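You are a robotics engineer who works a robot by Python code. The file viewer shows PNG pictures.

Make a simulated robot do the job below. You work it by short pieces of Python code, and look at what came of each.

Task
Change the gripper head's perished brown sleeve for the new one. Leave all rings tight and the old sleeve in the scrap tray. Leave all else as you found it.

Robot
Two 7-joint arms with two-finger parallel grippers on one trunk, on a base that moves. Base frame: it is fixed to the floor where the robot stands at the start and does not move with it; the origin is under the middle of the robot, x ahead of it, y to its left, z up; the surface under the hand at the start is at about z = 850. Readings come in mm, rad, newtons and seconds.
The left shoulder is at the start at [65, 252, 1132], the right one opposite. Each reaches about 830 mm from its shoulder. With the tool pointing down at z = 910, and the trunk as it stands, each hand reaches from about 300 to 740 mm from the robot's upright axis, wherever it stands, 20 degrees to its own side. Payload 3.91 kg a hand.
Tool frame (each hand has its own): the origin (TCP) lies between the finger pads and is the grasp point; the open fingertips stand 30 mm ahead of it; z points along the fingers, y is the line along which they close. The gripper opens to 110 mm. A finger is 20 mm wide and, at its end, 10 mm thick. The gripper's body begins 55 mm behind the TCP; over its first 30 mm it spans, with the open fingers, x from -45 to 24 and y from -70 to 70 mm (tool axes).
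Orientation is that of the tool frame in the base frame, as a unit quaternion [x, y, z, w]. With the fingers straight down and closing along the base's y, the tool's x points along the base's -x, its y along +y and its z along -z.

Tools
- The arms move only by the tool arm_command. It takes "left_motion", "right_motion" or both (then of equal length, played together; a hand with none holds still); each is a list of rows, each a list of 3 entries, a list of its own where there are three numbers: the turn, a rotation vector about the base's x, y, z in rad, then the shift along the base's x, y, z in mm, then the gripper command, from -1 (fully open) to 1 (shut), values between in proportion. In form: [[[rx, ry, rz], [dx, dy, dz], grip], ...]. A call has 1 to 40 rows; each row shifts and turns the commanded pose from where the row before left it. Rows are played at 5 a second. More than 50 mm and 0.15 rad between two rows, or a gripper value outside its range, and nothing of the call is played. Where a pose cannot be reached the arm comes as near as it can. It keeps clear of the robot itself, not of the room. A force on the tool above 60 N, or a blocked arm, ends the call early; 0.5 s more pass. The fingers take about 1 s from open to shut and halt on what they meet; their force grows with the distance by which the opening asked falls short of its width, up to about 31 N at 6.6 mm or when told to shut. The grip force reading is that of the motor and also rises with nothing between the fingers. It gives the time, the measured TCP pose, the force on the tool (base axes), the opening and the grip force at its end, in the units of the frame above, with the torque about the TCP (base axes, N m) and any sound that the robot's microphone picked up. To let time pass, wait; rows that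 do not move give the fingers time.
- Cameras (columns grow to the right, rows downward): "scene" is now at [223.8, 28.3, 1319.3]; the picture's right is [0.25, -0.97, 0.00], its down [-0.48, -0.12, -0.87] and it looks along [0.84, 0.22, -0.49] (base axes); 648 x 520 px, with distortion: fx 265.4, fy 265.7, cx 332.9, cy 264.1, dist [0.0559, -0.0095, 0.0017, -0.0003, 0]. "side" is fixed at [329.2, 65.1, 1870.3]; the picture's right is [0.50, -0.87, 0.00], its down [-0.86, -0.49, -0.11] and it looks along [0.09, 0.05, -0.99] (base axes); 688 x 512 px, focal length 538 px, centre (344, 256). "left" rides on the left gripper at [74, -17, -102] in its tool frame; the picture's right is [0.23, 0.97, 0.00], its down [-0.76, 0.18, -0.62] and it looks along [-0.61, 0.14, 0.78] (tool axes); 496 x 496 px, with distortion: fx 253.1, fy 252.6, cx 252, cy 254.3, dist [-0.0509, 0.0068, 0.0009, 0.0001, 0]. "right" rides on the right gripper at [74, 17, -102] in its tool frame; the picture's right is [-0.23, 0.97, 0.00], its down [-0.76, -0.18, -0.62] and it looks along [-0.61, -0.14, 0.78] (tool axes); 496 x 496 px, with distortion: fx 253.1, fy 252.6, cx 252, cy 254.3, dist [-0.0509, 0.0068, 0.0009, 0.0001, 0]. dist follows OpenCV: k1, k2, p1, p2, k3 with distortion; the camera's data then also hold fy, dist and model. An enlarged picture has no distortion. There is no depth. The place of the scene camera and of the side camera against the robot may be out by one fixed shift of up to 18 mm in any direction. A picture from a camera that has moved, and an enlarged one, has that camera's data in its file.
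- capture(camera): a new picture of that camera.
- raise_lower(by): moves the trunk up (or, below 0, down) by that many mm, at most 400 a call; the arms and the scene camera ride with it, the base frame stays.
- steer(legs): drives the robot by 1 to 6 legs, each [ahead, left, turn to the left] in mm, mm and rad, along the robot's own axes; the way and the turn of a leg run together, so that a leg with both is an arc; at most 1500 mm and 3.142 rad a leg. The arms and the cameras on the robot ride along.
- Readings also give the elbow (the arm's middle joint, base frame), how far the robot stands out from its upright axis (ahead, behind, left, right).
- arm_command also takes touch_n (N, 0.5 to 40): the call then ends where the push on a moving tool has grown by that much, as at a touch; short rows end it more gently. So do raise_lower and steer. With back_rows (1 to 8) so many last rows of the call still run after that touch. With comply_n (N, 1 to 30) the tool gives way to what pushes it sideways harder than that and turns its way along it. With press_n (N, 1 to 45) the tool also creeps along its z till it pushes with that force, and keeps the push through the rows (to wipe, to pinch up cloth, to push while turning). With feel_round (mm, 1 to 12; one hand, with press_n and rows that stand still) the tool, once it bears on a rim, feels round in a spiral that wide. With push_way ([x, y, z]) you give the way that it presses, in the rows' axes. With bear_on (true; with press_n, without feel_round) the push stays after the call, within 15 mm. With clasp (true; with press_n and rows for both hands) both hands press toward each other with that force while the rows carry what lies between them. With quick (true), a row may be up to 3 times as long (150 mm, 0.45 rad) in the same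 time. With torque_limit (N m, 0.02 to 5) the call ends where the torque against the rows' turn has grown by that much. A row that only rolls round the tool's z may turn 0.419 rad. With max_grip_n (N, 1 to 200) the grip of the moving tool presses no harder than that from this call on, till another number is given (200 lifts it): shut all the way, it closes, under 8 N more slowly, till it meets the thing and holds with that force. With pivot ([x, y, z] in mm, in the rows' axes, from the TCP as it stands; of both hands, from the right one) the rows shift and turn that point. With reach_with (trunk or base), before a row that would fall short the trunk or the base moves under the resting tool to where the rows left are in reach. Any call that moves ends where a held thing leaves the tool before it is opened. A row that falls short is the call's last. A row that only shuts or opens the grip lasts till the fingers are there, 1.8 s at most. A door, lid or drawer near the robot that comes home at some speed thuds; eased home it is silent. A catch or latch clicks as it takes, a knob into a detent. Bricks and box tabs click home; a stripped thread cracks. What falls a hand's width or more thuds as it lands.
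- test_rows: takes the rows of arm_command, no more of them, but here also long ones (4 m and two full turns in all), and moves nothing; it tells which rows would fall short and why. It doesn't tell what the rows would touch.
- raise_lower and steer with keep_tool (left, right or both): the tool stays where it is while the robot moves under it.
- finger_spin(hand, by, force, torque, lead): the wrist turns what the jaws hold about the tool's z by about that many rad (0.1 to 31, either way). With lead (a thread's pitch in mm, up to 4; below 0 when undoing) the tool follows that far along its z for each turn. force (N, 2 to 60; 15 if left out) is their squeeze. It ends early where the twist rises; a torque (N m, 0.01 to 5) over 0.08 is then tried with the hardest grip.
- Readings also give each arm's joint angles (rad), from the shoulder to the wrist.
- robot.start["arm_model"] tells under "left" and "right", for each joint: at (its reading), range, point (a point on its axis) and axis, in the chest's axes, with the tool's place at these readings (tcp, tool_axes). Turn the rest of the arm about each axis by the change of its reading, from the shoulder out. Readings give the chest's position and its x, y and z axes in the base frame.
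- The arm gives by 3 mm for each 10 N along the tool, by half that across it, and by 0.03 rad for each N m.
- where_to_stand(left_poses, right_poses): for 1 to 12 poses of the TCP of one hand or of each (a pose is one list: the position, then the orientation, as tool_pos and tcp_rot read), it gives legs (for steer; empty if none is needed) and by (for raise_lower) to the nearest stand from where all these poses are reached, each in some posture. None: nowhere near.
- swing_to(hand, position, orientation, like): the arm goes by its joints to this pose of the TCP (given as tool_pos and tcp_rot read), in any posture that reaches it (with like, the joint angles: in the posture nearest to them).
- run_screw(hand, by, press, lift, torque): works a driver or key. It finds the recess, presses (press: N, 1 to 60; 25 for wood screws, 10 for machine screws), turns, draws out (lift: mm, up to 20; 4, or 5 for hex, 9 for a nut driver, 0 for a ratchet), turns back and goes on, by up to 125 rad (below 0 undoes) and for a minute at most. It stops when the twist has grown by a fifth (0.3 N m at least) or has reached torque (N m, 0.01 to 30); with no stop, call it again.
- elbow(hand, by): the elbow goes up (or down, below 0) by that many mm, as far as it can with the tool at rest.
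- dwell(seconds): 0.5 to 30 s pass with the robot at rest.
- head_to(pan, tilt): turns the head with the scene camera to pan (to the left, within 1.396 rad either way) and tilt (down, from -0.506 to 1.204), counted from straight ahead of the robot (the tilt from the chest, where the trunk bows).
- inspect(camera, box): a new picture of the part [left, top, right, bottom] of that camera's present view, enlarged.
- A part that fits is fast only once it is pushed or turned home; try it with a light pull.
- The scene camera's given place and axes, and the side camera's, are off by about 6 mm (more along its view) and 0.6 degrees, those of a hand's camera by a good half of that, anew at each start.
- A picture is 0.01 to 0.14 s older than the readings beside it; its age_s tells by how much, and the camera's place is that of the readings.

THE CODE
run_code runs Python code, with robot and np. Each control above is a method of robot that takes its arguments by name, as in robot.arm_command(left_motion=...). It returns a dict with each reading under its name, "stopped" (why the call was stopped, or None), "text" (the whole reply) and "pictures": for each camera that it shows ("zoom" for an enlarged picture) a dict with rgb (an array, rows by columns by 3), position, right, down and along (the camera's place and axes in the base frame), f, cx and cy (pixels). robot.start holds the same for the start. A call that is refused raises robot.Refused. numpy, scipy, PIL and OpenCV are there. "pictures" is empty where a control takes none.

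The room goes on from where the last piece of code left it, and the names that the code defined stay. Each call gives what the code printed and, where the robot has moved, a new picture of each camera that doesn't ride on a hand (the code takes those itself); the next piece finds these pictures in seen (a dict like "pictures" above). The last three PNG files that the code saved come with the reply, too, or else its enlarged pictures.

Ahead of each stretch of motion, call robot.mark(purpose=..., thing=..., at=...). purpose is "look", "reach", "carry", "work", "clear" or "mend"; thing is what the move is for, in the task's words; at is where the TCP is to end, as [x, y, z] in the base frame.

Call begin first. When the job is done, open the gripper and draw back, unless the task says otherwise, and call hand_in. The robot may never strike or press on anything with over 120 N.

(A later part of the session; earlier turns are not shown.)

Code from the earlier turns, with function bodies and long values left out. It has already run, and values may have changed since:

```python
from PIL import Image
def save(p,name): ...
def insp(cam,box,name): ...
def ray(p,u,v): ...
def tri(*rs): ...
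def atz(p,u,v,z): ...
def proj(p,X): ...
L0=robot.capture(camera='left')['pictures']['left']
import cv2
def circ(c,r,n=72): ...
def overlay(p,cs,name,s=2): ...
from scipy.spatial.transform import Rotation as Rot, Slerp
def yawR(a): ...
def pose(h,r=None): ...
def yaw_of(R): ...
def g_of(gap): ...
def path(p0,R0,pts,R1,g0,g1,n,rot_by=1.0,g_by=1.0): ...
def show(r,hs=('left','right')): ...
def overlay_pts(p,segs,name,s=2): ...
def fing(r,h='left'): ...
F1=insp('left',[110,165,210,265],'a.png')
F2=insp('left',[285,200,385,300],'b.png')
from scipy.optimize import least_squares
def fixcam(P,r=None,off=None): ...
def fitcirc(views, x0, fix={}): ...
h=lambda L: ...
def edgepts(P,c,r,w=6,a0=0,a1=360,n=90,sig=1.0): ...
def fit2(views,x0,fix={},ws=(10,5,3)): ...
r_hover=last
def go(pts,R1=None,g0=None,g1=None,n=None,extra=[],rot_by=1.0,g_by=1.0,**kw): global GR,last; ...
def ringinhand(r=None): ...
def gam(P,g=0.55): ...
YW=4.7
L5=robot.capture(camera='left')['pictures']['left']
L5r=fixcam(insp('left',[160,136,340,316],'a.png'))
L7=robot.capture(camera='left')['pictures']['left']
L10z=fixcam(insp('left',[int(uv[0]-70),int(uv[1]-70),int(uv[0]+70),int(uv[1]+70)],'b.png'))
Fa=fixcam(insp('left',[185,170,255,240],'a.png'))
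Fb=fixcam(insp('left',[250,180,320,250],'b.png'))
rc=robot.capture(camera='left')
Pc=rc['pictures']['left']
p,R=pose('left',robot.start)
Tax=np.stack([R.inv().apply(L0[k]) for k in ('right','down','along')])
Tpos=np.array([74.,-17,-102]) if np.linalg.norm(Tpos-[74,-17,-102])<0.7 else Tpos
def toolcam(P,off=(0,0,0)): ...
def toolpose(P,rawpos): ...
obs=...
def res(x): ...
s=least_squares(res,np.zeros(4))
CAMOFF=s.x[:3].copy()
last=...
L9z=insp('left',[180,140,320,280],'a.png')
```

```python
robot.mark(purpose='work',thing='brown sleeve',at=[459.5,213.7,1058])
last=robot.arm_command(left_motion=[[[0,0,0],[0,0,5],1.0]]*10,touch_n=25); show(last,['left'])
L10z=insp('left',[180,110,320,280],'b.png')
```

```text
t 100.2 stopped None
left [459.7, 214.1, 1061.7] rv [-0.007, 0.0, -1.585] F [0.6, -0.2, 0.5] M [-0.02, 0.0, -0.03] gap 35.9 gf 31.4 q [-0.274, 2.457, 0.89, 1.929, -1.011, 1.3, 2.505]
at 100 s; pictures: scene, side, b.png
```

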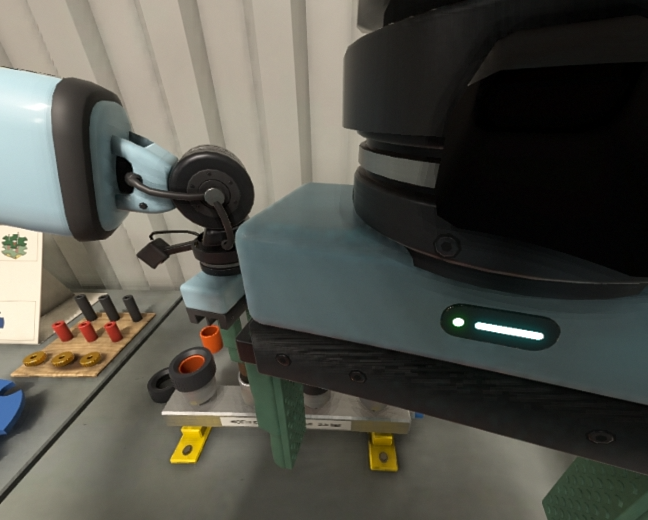

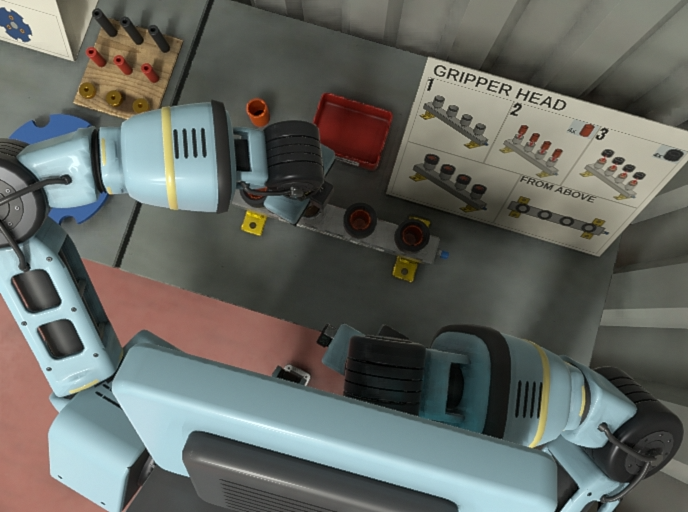

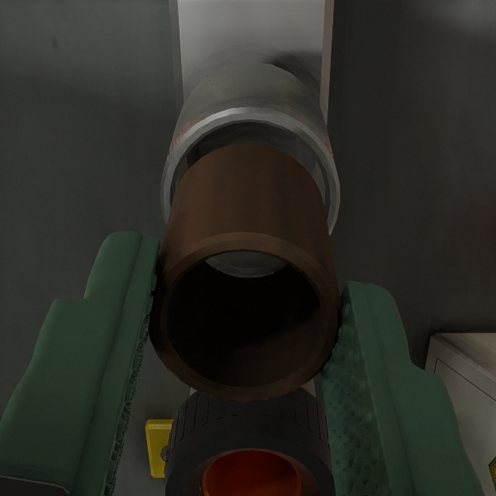

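```python
S0=robot.start['pictures']['side']
def und(P,u,v):
    if 'dist' not in P: return u,v
    K=np.array([[P['f'],0,P['cx']],[0,P['fy'],P['cy']],[0,0,1]]); q=cv2.undistortPoints(np.array([[[u,v]]],float),K,np.array(P['dist'],float))[0,0]
    return P['cx']+P['f']*q[0],P['cy']+P['f']*q[1]
print('board top-left',tri(ray(S0,428,57),ray(L5:=L5,0,0))[0]*0, 'foot',atz(S0,388,192,850))
print([atz(S0,428,57,z) for z in (950,1000,1050,1100)])
o,d=ray(S0,428,57)
print([ (z,proj(L7,atz(S0,428,57,z))) for z in (950,1000,1050,1100)])
p0,R0=pose('left')
pts=[[475,215,1072],[560,232,1058],[622,243,1005],[630,245,965],[630,245,935]]
print(robot.test_rows(left_motion=path(p0,R0,pts,yawR(YW),1,1,12)+[[[0,0,0],[0,0,-15],1]])['text'])
```

```text
board top-left [0. 0. 0.] foot [575.23 108.25 850.  ]
[array([801.52, 162.55, 950.  ]), array([ 775.86,  157.26, 1000.  ]), array([ 750.2 ,  151.96, 1050.  ]), array([ 724.53,  146.67, 1100.  ])]
[(950, array([550.52, 288.13])), (1000, array([572.47, 327.04])), (1050, array([603.31, 381.71])), (1100, array([649.81, 464.14]))]
left hand would fall short: row 8, 10 (row 8: joint 2 at its end (1 is at the shoulder); short by 11.0 mm and 0.0 rad; another posture of the arm reaches the last pose; with reach_with the robot looks for a place from which the rows are in reach)
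at 100 s; pictures: scene, side
```

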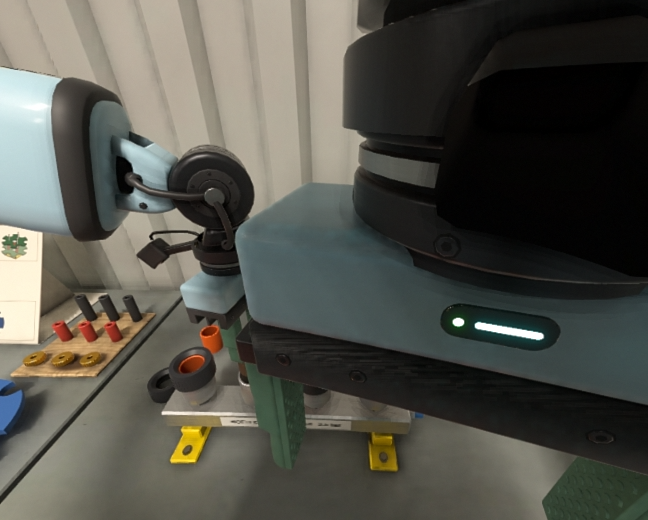

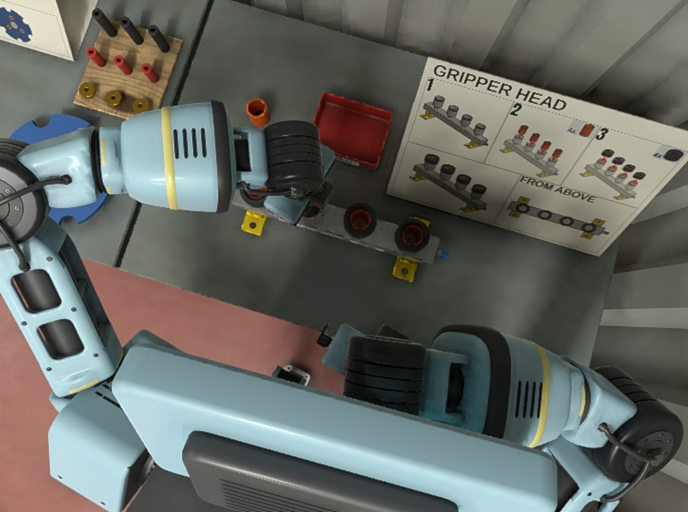

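```python
for tgt in ([620,255],[615,260],[625,262]):
  for n in (12,15):
    pts=[[475,218,1070],[550,245,1052],[tgt[0]-8,tgt[1],1000],[*tgt,965],[*tgt,935]]
    print(tgt,n,robot.test_rows(left_motion=path(p0,R0,pts,yawR(YW),1,1,n)+[[[0,0,0],[0,0,-4],1]]*5)['text'])
```

```text
[620, 255] 12 every row is in reach
[620, 255] 15 every row is in reach
[615, 260] 12 every row is in reach
[615, 260] 15 every row is in reach
[625, 262] 12 every row is in reach
[625, 262] 15 every row is in reach
at 100 s; pictures: scene, side
```

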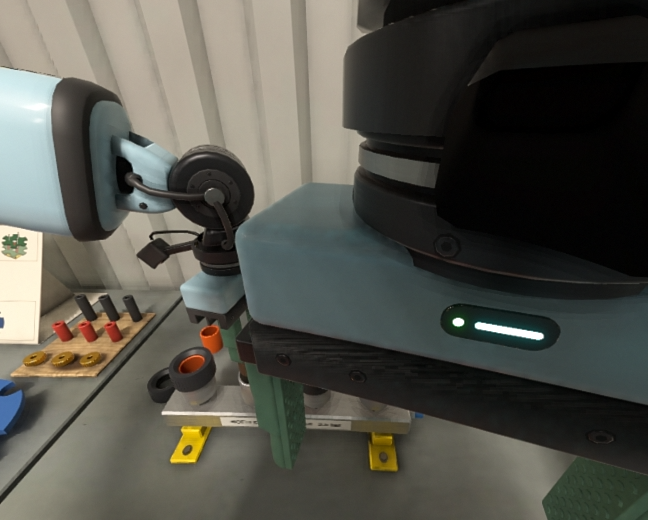

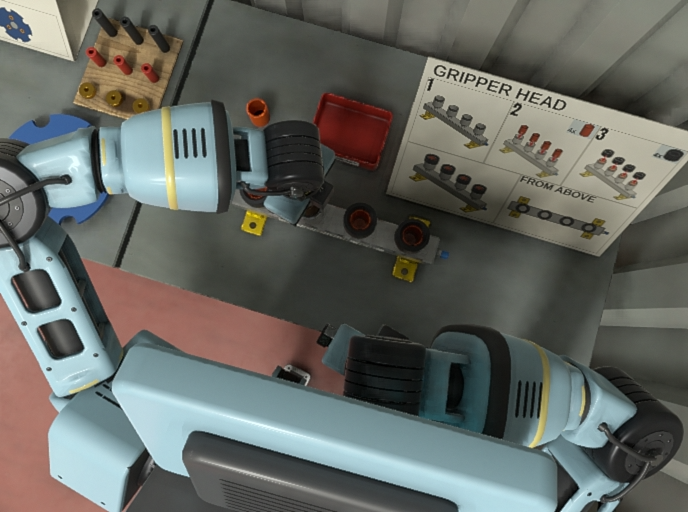

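```python
tgt=[622,255]
robot.mark(purpose='carry',thing='brown sleeve',at=[*tgt,922])
pts=[[475,218,1070],[550,245,1052],[tgt[0]-8,tgt[1],1000],[*tgt,965],[*tgt,934]]
go(pts,yawR(YW),n=12)
if not last['stopped']:
    last=robot.arm_command(left_motion=[[[0,0,0],[0,0,-3],1.0]]*7,touch_n=3); show(last,['left'])
L11=robot.capture(camera='left')['pictures']['left']; save(L11,'a.png')
```

```text
t 103.0 stopped None
left [621.4, 254.1, 933.7] rv [0.002, -0.002, -1.585] F [-0.5, -0.8, 0.2] M [0.0, -0.01, 0.02] gap 35.9 gf 30.8 q [-0.956, 2.56, 1.311, 1.241, -1.407, 1.433, 2.192]
t 104.6 stopped stopped in row 5 (left hand): the force on the tool changed by as much as was asked; the commanded pose now lies on the row's line, as far along as the tool got
left [622.0, 252.6, 923.5] rv [0.0, -0.002, -1.585] F [0.4, -0.8, -0.6] M [-0.02, 0.01, -0.01] gap 35.9 gf 30.8 q [-0.967, 2.564, 1.299, 1.237, -1.407, 1.41, 2.19]
at 105 s; pictures: scene, side, a.png
```

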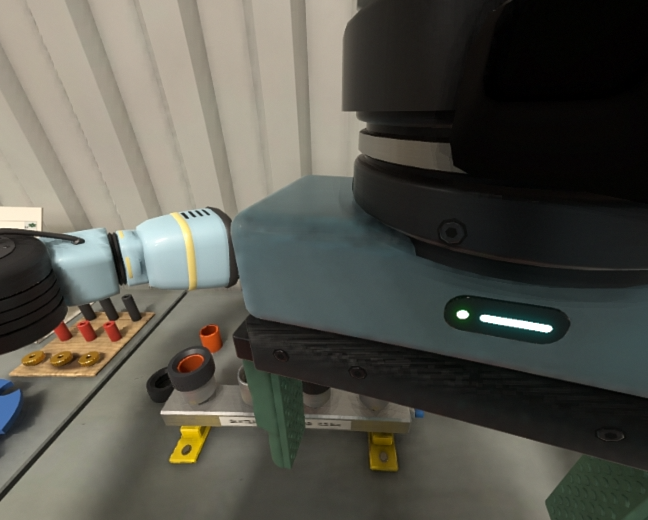

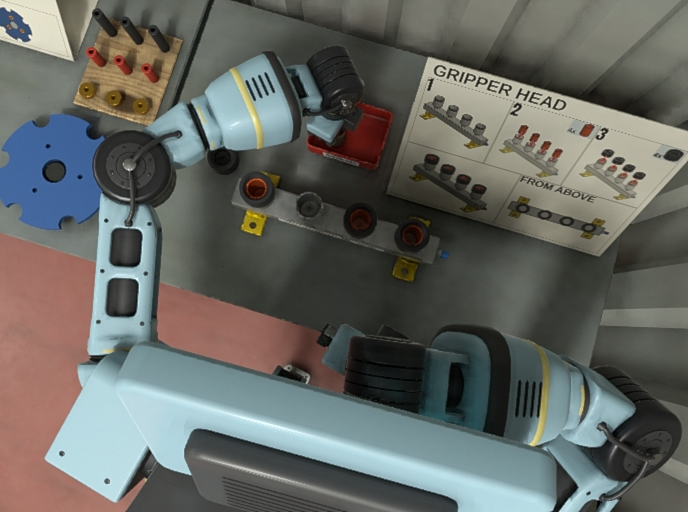

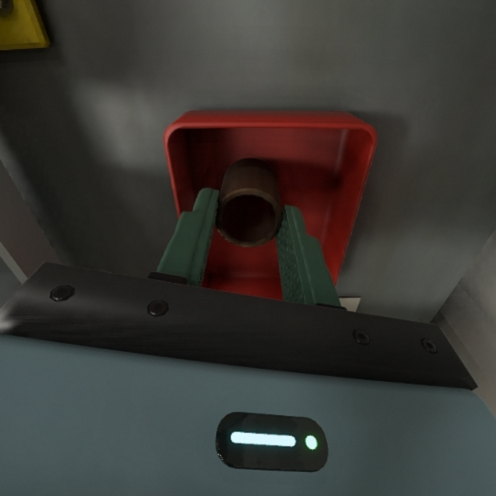

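```python
robot.mark(purpose='clear',thing='brown sleeve',at=[622,253,950])
last=robot.arm_command(left_motion=[[[0,0,0],[0,0,0],g_of(56)]]); GR=g_of(56); show(last,['left'])
robot.mark(purpose='reach',thing='new sleeve',at=[583,402,921])
p0,R0=pose('left')
pts=[[p0[0]-1,p0[1]+2,948],[612,290,966],[590,378,964],[583,402,946]]
go(pts,yawR(YW),n=9)
L12=robot.capture(camera='left')['pictures']['left']
L12z=insp('left',[180,120,320,260],'b.png')
def tfit(P,a0a1,x0,fix={},ws=(12,6,3)):
    # fit in a frame with z up and origin at the TCP (tool x -> -X, tool y -> Y)
    Q=toolcam(P,CAMOFF); F=np.diag([-1,1,-1.])
    for k in ('position','right','down','along'): Q[k]=F@Q[k]
    return fit2([(Q,a0,a1) for a0,a1 in a0a1],x0,fix,ws),Q
print('old in hand',tfit(L9z,[(0,360)],[0,0,-21,15.7],{'r':15.7})[0])
a,Q=tfit(L12z,[(0,360)],[0,0,-46,15.7],{'r':15.7}); print('new',a)
overlay(Q,[(a[0][:3],15.7),(a[0][:3],19.6),(a[0][:3]-[0,0,50],19.6)],'b.png')
SC4=insp('side',[283,180,333,230],'c.png')
```

```text
t 105.2 stopped None
left [622.0, 252.7, 923.5] rv [0.0, -0.002, -1.585] F [-0.5, -0.9, -0.3] M [0.0, -0.01, -0.03] gap 56.0 gf 0.0 q [-0.967, 2.562, 1.299, 1.239, -1.407, 1.41, 2.19]
t 107.3 stopped None
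left [583.4, 403.2, 945.2] rv [0.0, -0.002, -1.585] F [0.2, 0.2, -0.7] M [-0.01, 0.02, -0.01] gap 56.0 gf 0.0 q [-0.927, 2.232, 1.292, 1.34, -1.436, 1.454, 1.963]
old in hand (array([  0.95,   0.19, -23.19,  15.7 ]), 0.03861831009176342, 85)
new (array([  0.66,   1.48, -50.24,  15.7 ]), 0.04254093284542648, 87)
at 107 s; pictures: scene, side, b.png, c.png
```

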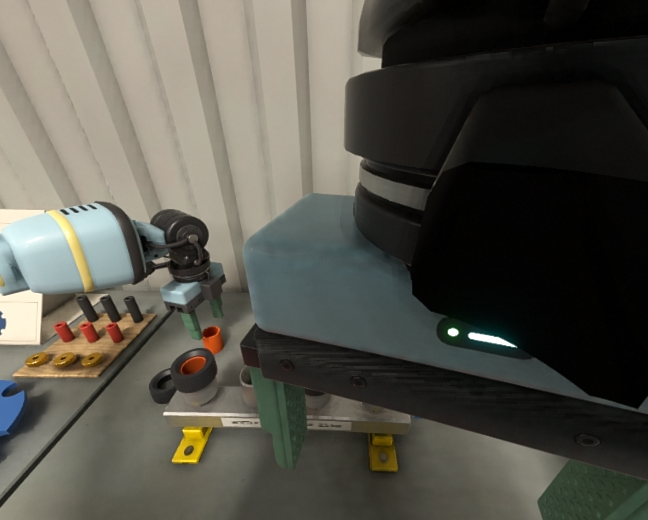

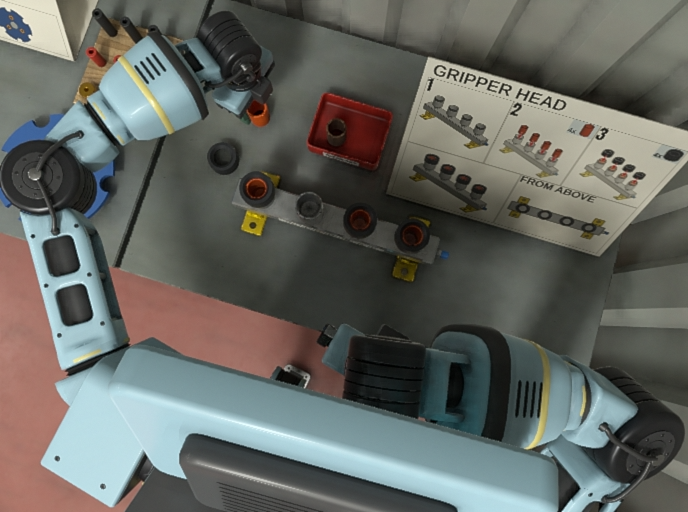

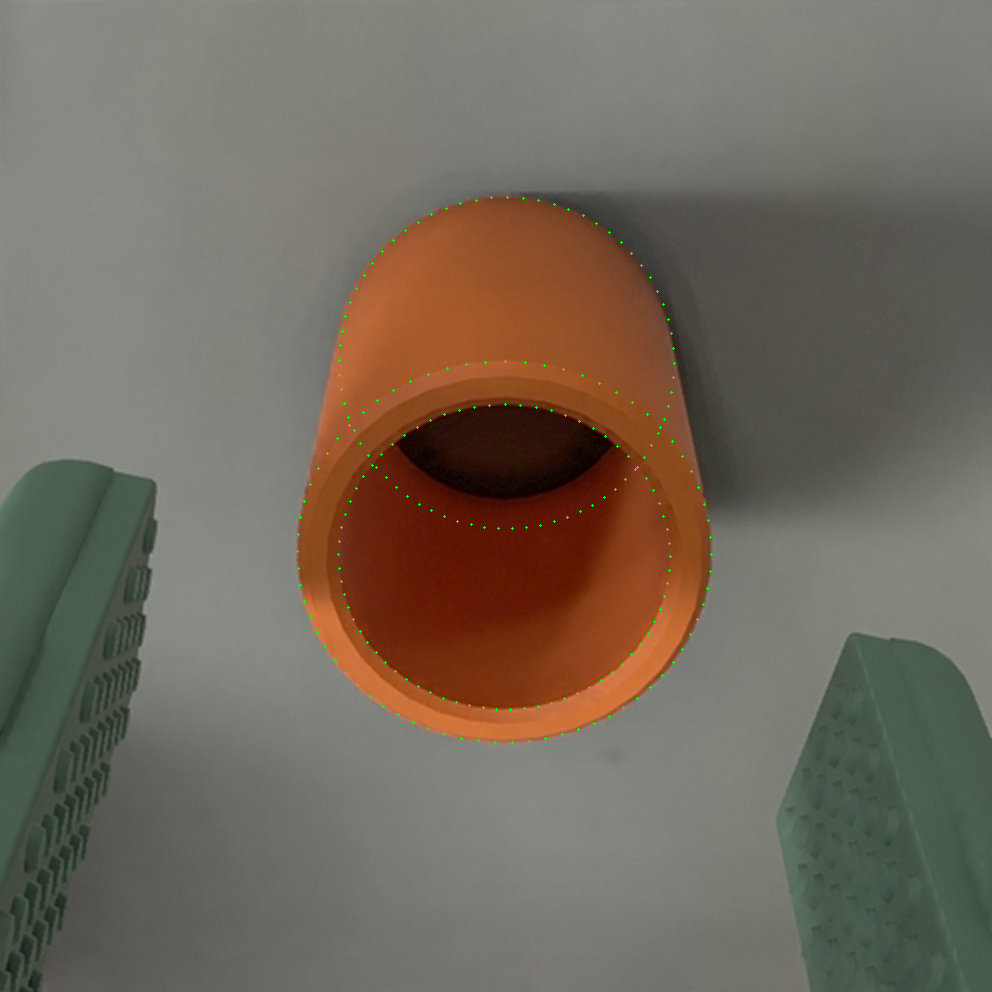

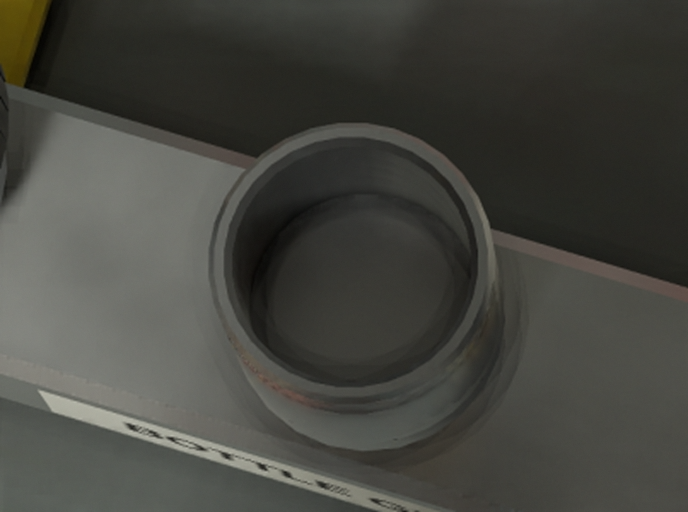

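```python
p0,R0=pose('left')
robot.mark(purpose='reach',thing='new sleeve',at=[584.5,403.4,918.5])
go([p0+[1.2,0.3,-27]],R0,g1=g_of(47),n=3,extra=[[[0,0,0],[0,0,0],g_of(41)],[[0,0,0],[0,0,0],1.0],[[0,0,0],[0,0,0],1.0]])
L13z=insp('left',[180,140,320,280],'b.png')
a,Q=tfit(L13z,[(0,360)],[1,0,-23,15.7],{'r':15.7}); print('new in hand',a); NEWH=a[0]
overlay(Q,[(a[0][:3],15.7),(a[0][:3],19.6),(a[0][:3]-[0,0,50],19.6)],'b.png')
```

```text
t 109.4 stopped None
left [584.8, 402.4, 920.0] rv [0.0, 0.002, -1.585] F [-0.8, 0.7, 0.5] M [0.01, -0.03, 0.04] gap 36.7 gf 30.8 q [-0.92, 2.257, 1.178, 1.321, -1.393, 1.361, 1.953]
new in hand (array([ -0.8 ,  -0.08, -20.56,  15.7 ]), 0.0913490003841364, 77)
at 109 s; pictures: scene, side, b.png
```

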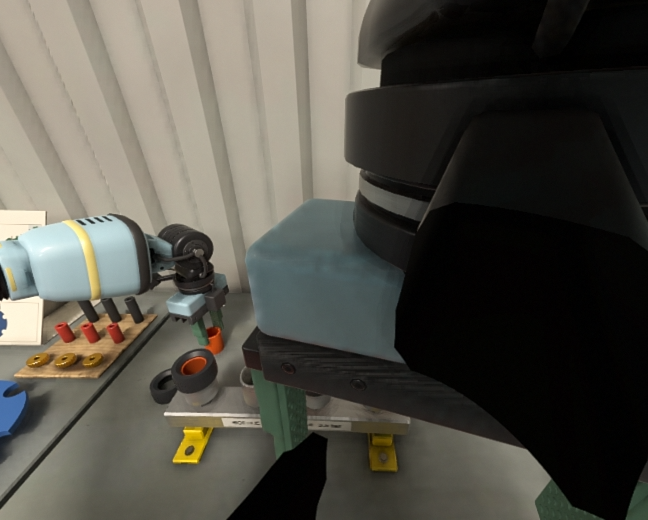

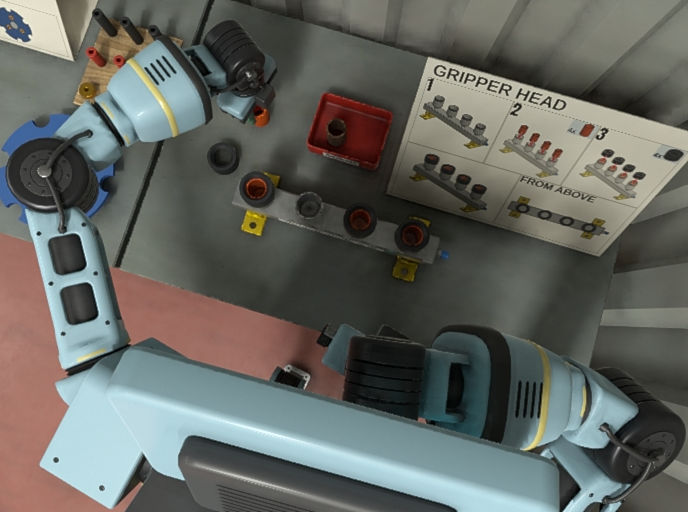

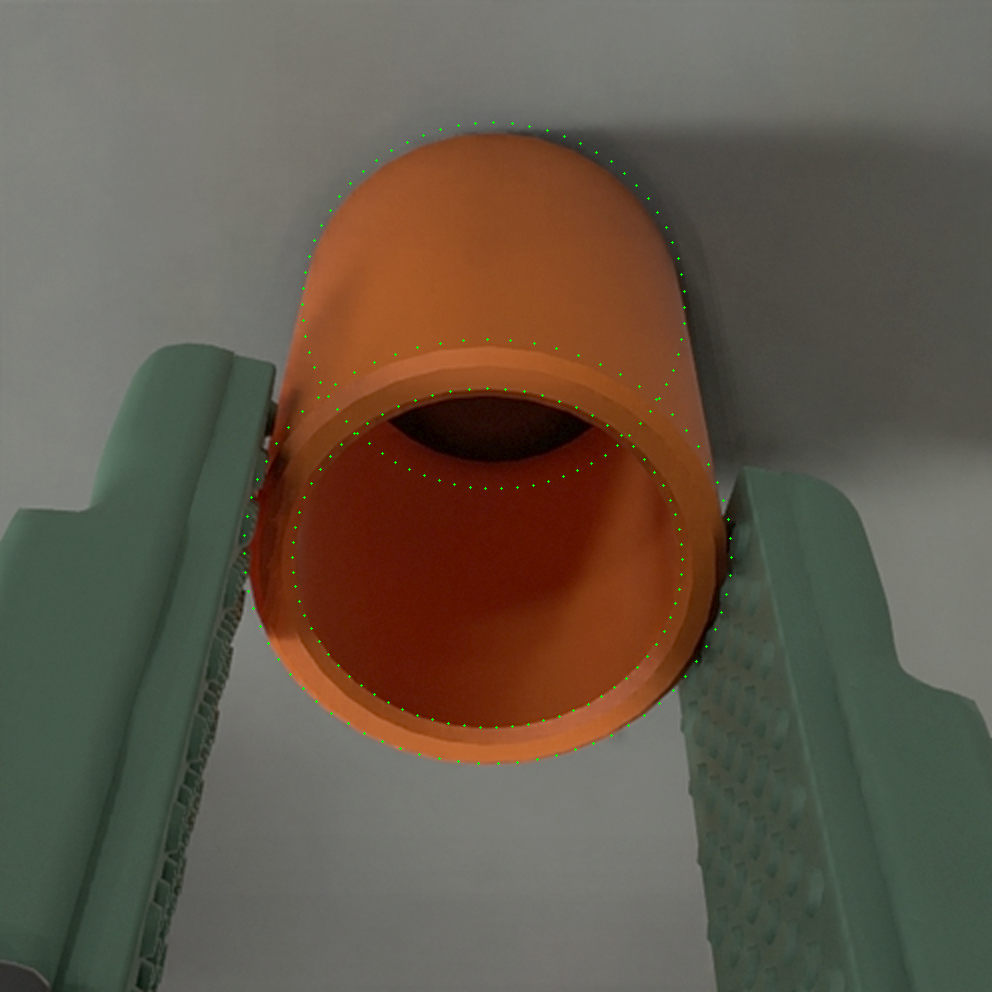

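```python
show(last,['right'])
robot.mark(purpose='carry',thing='new sleeve',at=[459.7,214,1011])
p0,R0=pose('left')
pts=[[p0[0]-1,p0[1]-2,950],[560,360,1025],[500,265,1074],[464,219,1075],[459.7,214.0,1060]]
go(pts,yawR(YW),n=13)
show(last,['right'])
L14z=insp('left',[180,110,320,280],'b.png')
im=np.concatenate([gam(L10z)['rgb'],gam(L14z)['rgb']],1); Image.fromarray(cv2.resize(im,None,fx=1.5,fy=1.5,interpolation=cv2.INTER_CUBIC)).save('b.png')
for P in (L10z,L14z):
    print('cup',tfit(P,[(120,240)],[1,0,-86,21.7],{'r':21.7},ws=(10,5,3))[0],'sleeve',tfit(P,[(0,360)],[1,0,-23,15.7],{'r':15.7},ws=(6,4,3))[0])
```

```text
t 109.4 stopped None
right [299.3, 12.9, 1191.4] rv [0.0, 0.002, 0.002] F [-0.9, -0.5, 0.2] M [0.01, -0.01, -0.01] gap 110.0 gf 0.0 q [2.34, 0.087, -1.058, 1.862, -1.091, 1.967, -1.189]
t 112.4 stopped None
left [458.6, 215.4, 1059.7] rv [0.002, 0.0, -1.585] F [-0.3, -0.3, 0.4] M [0.02, 0.0, 0.02] gap 36.7 gf 31.1 q [-0.595, 2.337, 1.285, 1.936, -1.218, 1.536, 2.632]
t 112.4 stopped None
right [299.4, 12.9, 1191.6] rv [0.0, 0.002, 0.002] F [0.0, 0.6, -0.5] M [0.0, 0.0, 0.0] gap 110.0 gf 0.0 q [2.346, 0.087, -1.054, 1.861, -1.087, 1.969, -1.189]
cup (array([  0.92,   0.93, -86.01,  21.7 ]), 0.04602103460126905, 90) sleeve (array([ -0.03,   0.03, -21.96,  15.7 ]), 0.12405351508559725, 87)
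cup (array([ -9.37,  -3.43, -45.27,  21.7 ]), 0.13890623824182313, 66) sleeve (array([ -0.68,   0.12, -20.66,  15.7 ]), 0.1051168484651841, 82)
at 112 s; pictures: scene, side, b.png
```

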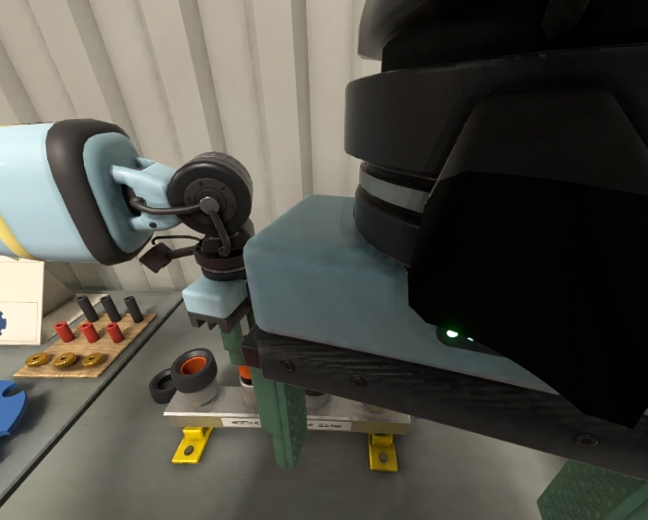

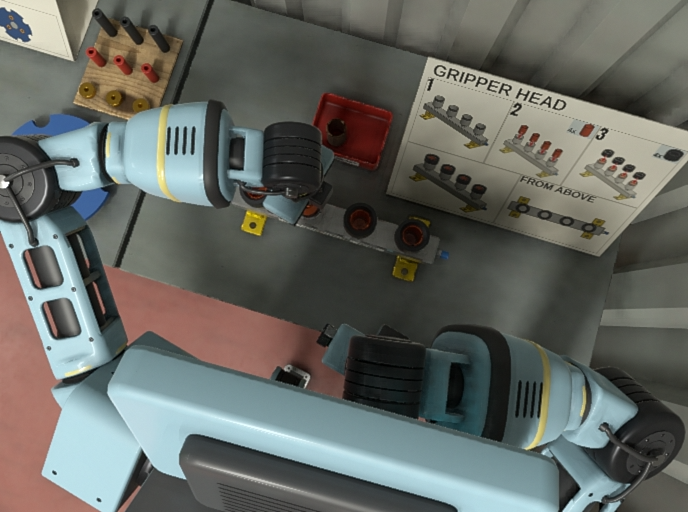

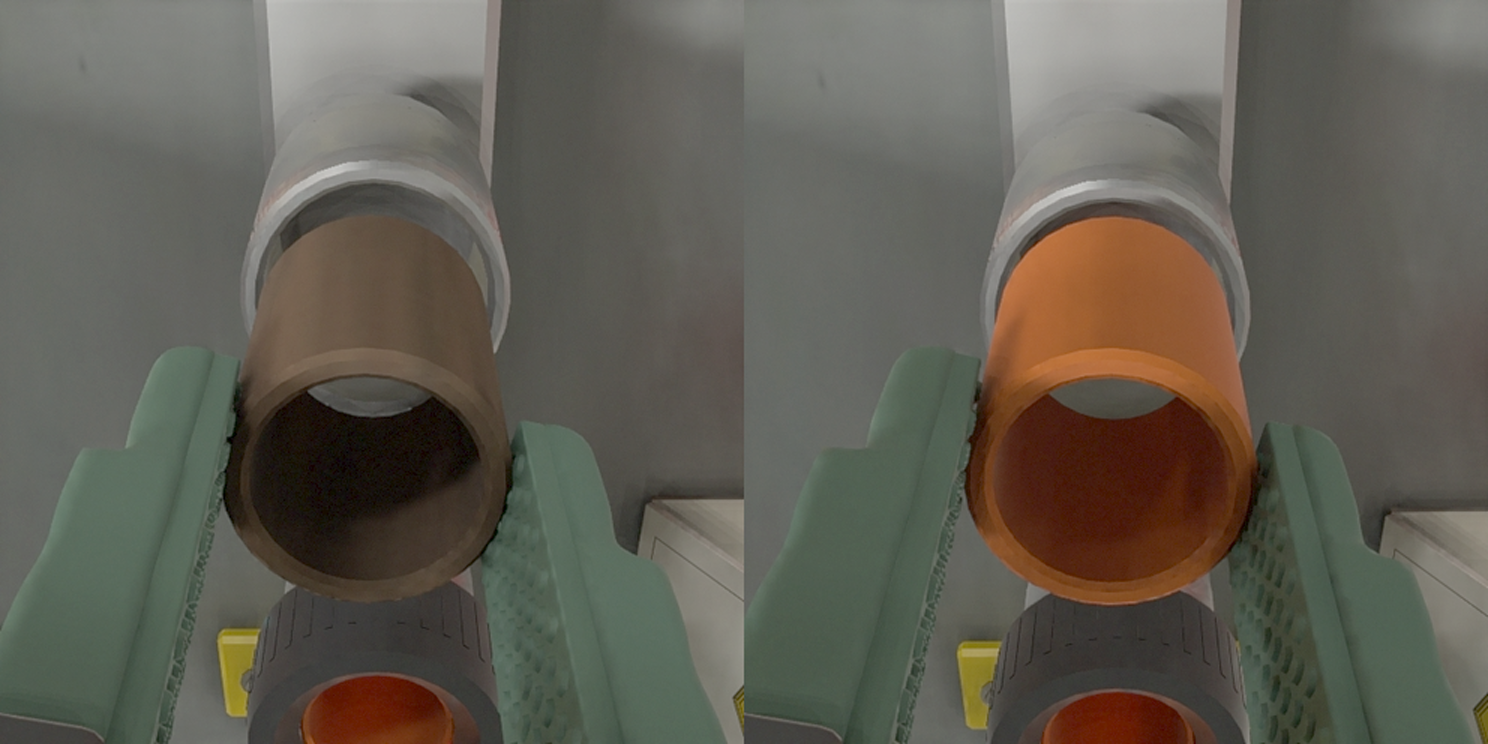

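```python
for P,x0 in ((L10z,[1,1,-86,21.7]),(L14z,[4,0.3,-84,21.7])):
    a,Q=tfit(P,[(110,250)],x0,{'r':21.7},ws=(3,2,2)); print('cup bore',a)
    b,Q=tfit(P,[(60,110),(250,300)],[a[0][0],a[0][1],a[0][2]-1,24.4],{'z':a[0][2]-1},ws=(3,2,2)); print('cup outer',b)
    c,Q=tfit(P,[(130,230)],[1,0.2,-72,19.6],{'z':-72,'r':19.6},ws=(4,2,2)); print('sleeve foot',c)
    d,Q=tfit(P,[(-70,70)],[1,0.2,-23.5,19.6],{'z':-23.5,'r':19.6},ws=(4,2,2)); print('sleeve top',d)
overlay(Q,[(a[0][:3],21.7),(c[0][:3],19.6)],'b.png')
```

```text
cup bore (array([  1.07,   0.98, -86.61,  21.7 ]), 0.05595647360428302, 90)
cup outer (array([  0.79,   0.95, -87.61,  24.39]), 0.06421100333438723, 148)
sleeve foot (array([  0.33,   0.28, -72.  ,  19.6 ]), 0.050298262856513176, 90)
sleeve top (array([  1.08,   0.27, -23.5 ,  19.6 ]), 0.07152534766584395, 89)
cup bore (array([  6.77,   0.92, -94.53,  21.7 ]), 0.06420376803939654, 72)
cup outer (array([  5.95,   1.15, -95.53,  24.71]), 0.2312296052735121, 100)
sleeve foot (array([  0.65,   0.04, -72.  ,  19.6 ]), 0.053378817100908194, 90)
sleeve top (array([  1.58,   0.34, -23.5 ,  19.6 ]), 0.067632763168886, 86)
at 112 s; pictures: b.png
```

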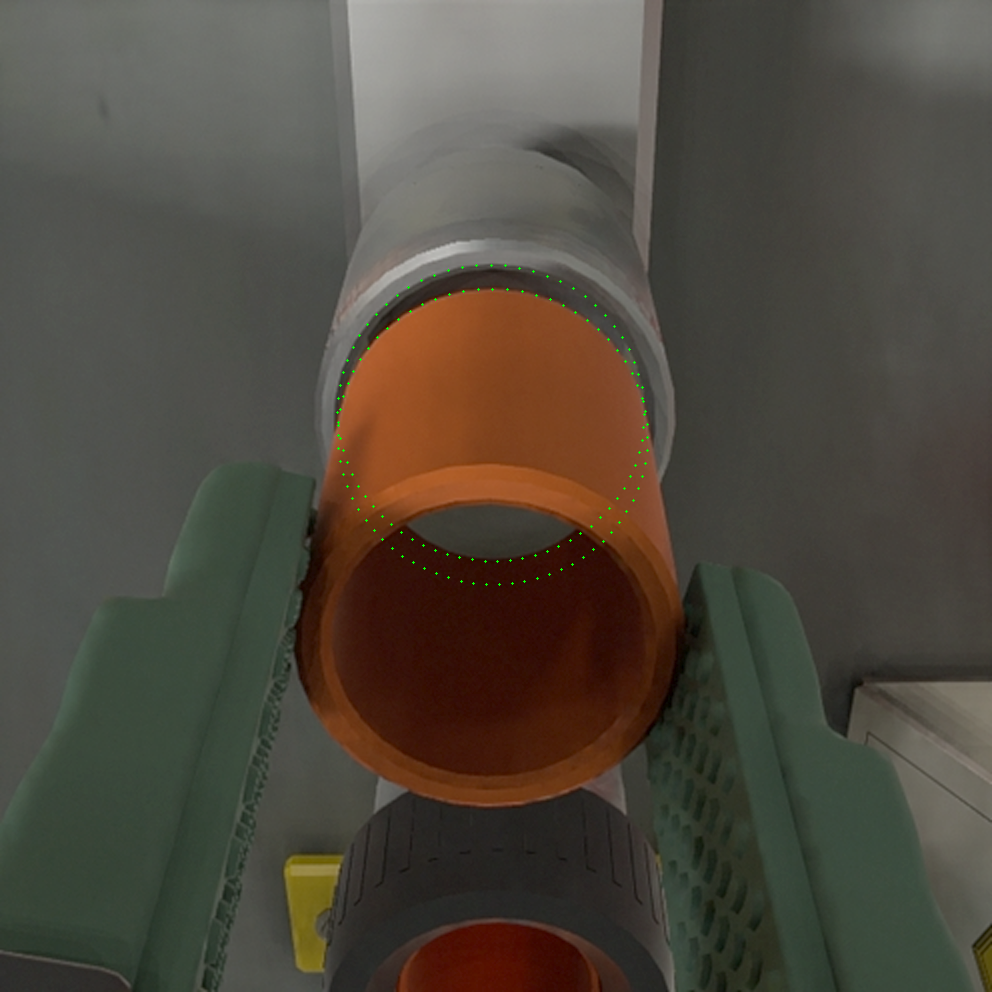

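```python
rows=[[[0,0,0],[0,-1.8,-3],1.0],[[0,0,0],[0,-0.7,-3],1.0]]+[[[0,0,0],[0,0,-4.5],1.0]]*9+[[[0,0,0],[0,0,-2.5],1.0]]*4
last=robot.arm_command(left_motion=rows,touch_n=8); show(last,['left'])
L15z=insp('left',[180,140,320,280],'b.png')
im=np.concatenate([gam(L9z)['rgb'],gam(L15z)['rgb']],1); Image.fromarray(cv2.resize(im,None,fx=1.5,fy=1.5,interpolation=cv2.INTER_CUBIC)).save('b.png')
```

```text
t 115.9 stopped stopped in row 15 (left hand): the force on the tool changed by as much as was asked; the commanded pose now lies on the row's line, as far along as the tool got
left [458.5, 212.1, 1009.9] rv [0.002, 0.0, -1.585] F [-0.4, 0.4, 0.0] M [0.01, -0.03, 0.05] gap 36.7 gf 31.0 q [-0.644, 2.335, 1.227, 1.979, -1.292, 1.445, 2.658]
at 116 s; pictures: scene, side, b.png
```

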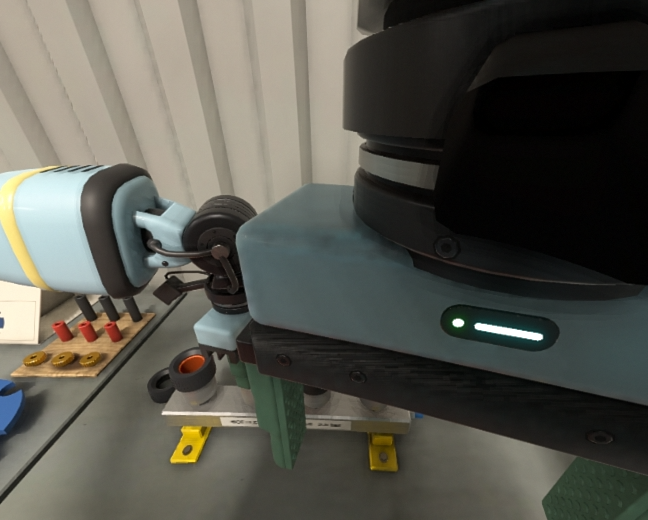

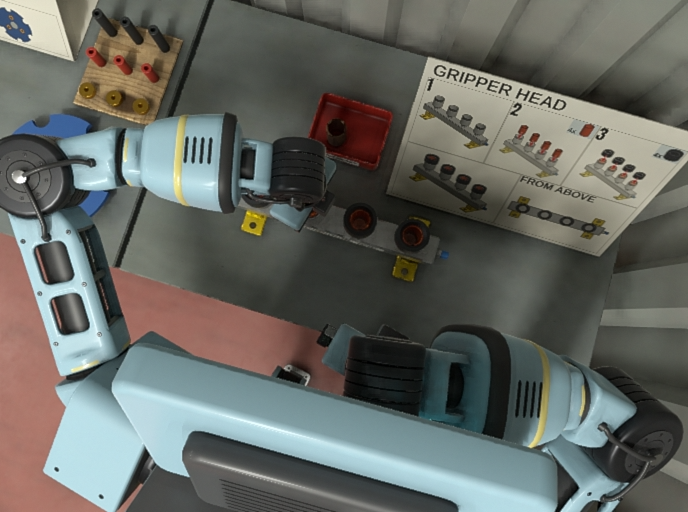

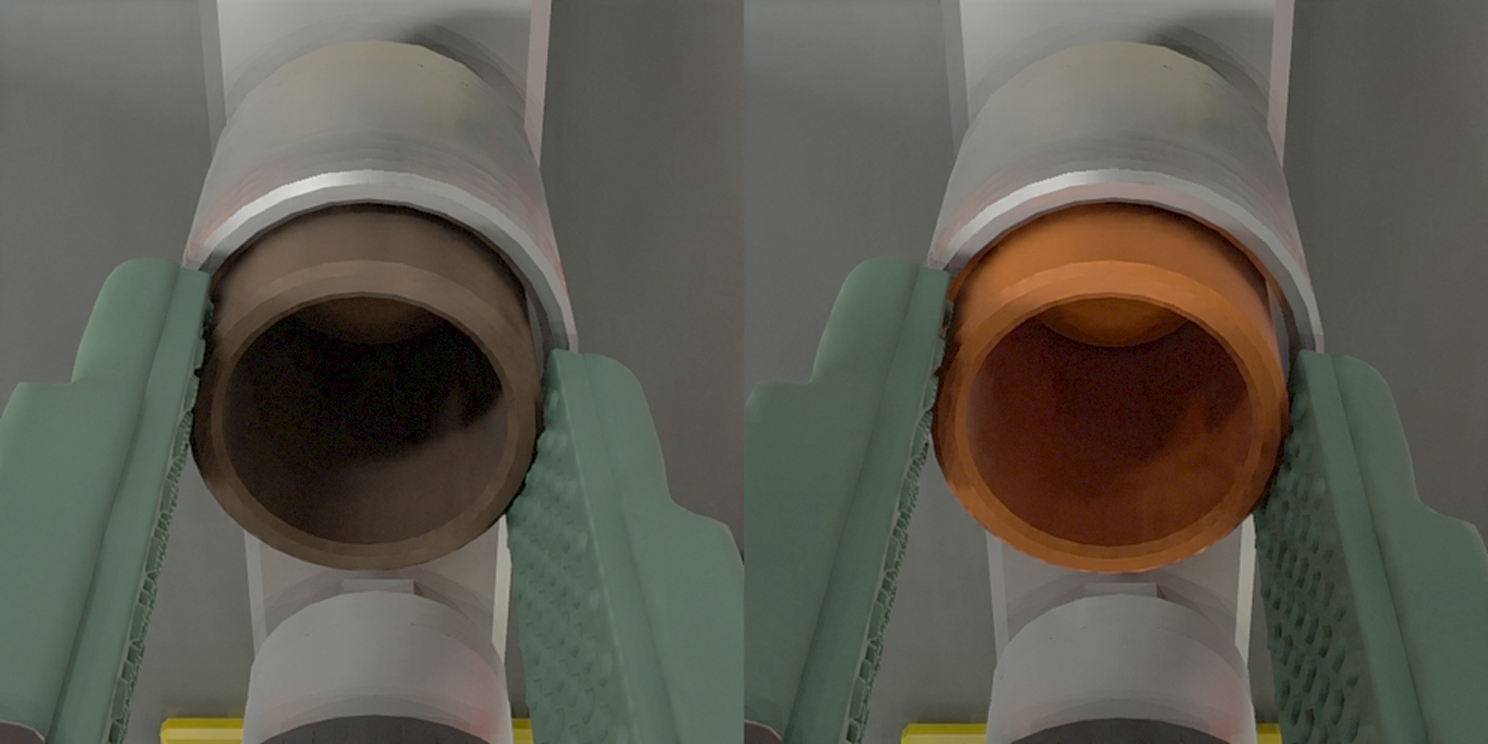

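```python
r_seat=last
robot.mark(purpose='clear',thing='new sleeve',at=[459,214,1045])
last=robot.arm_command(left_motion=[[[0,0,0],[0,0,0],g_of(54)]]); GR=g_of(54); show(last,['left'])
robot.mark(purpose='reach',thing='ring',at=[474.2,420.3,882.5])
p0,R0=pose('left')
pts=[[p0[0],p0[1]+1,1035],[461,245,1052],[468,335,1050],[474,410,1005],[474.2,420.3,950],[474.2,420.3,884]]
go(pts,yawR(YW),g1=g_of(74),n=15,g_by=0.5)
L16z=insp('left',[160,136,340,316],'b.png')
for P in (L16z,L5r):
    a,Q=tfit(P,[(-80,80)],[1,0,-6,28.2],{'r':28.2},ws=(10,5,3)); print('ring',a)
SC5=insp('side',[235,160,350,245],'c.png')
```

```text
t 116.4 stopped None
left [458.4, 212.1, 1009.9] rv [0.002, 0.0, -1.585] F [0.3, 0.2, 0.4] M [-0.02, 0.01, 0.0] gap 53.6 gf 0.1 q [-0.644, 2.335, 1.227, 1.979, -1.292, 1.445, 2.658]
t 119.8 stopped None
left [475.7, 420.9, 885.8] rv [-0.004, 0.0, -1.576] F [0.2, 0.5, 0.2] M [0.01, 0.0, 0.0] gap 73.8 gf 0.0 q [-0.771, 1.944, 1.018, 1.796, -1.511, 1.299, 2.122]
ring (array([ 1.61,  0.26, -8.41, 28.2 ]), 0.05843250602438488, 87)
ring (array([ 1.22,  0.12, -4.14, 28.2 ]), 0.04565076194213091, 89)
at 120 s; pictures: scene, side, b.png, c.png
```

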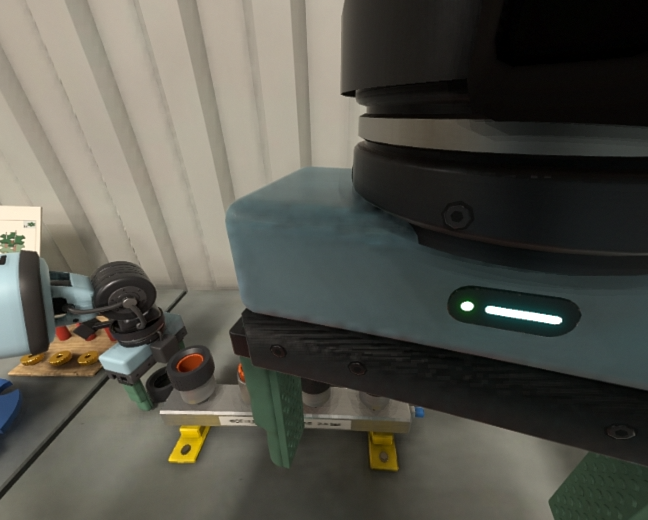

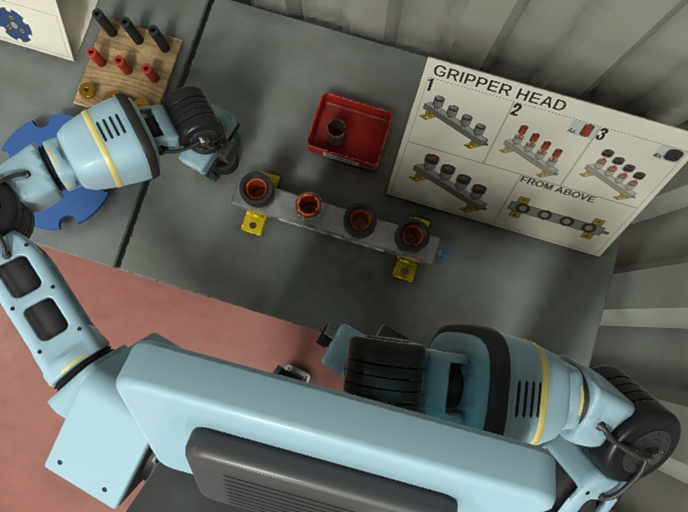

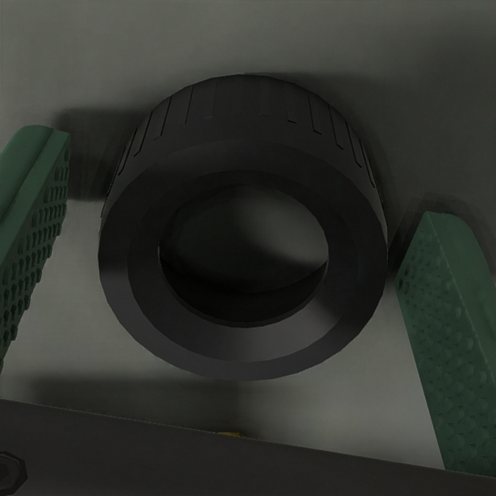

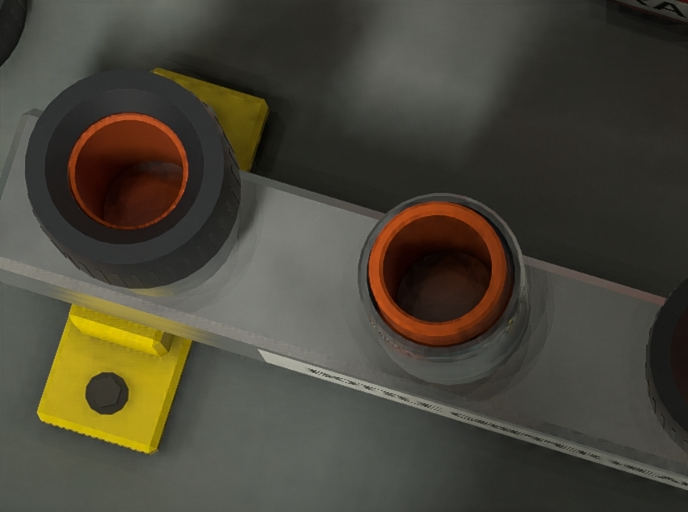

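```python
last=robot.arm_command(left_motion=[[[0.002,0,0],[0,-0.6,-2],g_of(64)],[[0.002,0,0],[0,-0.4,-1],g_of(57)],[[0,0,0],[0,0,0],1.0],[[0,0,0],[0,0,0],1.0]]); GR=1.0; show(last,['left'])
L17z=insp('left',[160,136,340,316],'a.png')
print('ring',tfit(L17z,[(-80,80)],[1,0,-5,28.2],{'r':28.2},ws=(10,5,3))[0])
if 52<last['left_finger_gap']<58:
    robot.mark(purpose='carry',thing='ring',at=[459,213,1011])
    p0,R0=pose('left')
    pts=[[p0[0],p0[1],945],[474,410,1015],[468,335,1060],[460,235,1058],[459,213,1036]]
    go(pts,yawR(YW),n=15)
    L18z=insp('left',[160,116,340,296],'b.png')
    a,Q=tfit(L18z,[(-80,80)],[1,0,-5,28.2],{'r':28.2},ws=(10,5,3)); print('ring',a)
    overlay(Q,[(a[0][:3],28.2),([1,0.2,-23.2-26],19.6),([1,0.2,-36-26],24.4)],'b.png')
```

```text
t 121.2 stopped None
left [474.2, 420.8, 882.1] rv [-0.002, 0.002, -1.576] F [0.9, -0.3, -1.1] M [0.04, 0.04, 0.01] gap 54.5 gf 30.5 q [-0.777, 1.944, 1.014, 1.796, -1.515, 1.29, 2.126]
ring (array([ 1.31,  0.11, -4.17, 28.2 ]), 0.05970000064074732, 90)
t 124.7 stopped None
left [458.3, 212.4, 1035.4] rv [-0.004, 0.0, -1.585] F [-0.5, -0.7, -0.4] M [-0.01, 0.05, 0.02] gap 54.5 gf 30.5 q [-0.545, 2.349, 1.201, 1.958, -1.21, 1.466, 2.634]
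ring (array([ 1.1 ,  0.12, -3.92, 28.2 ]), 0.06856126981508837, 89)
at 125 s; pictures: scene, side, a.png, b.png
```

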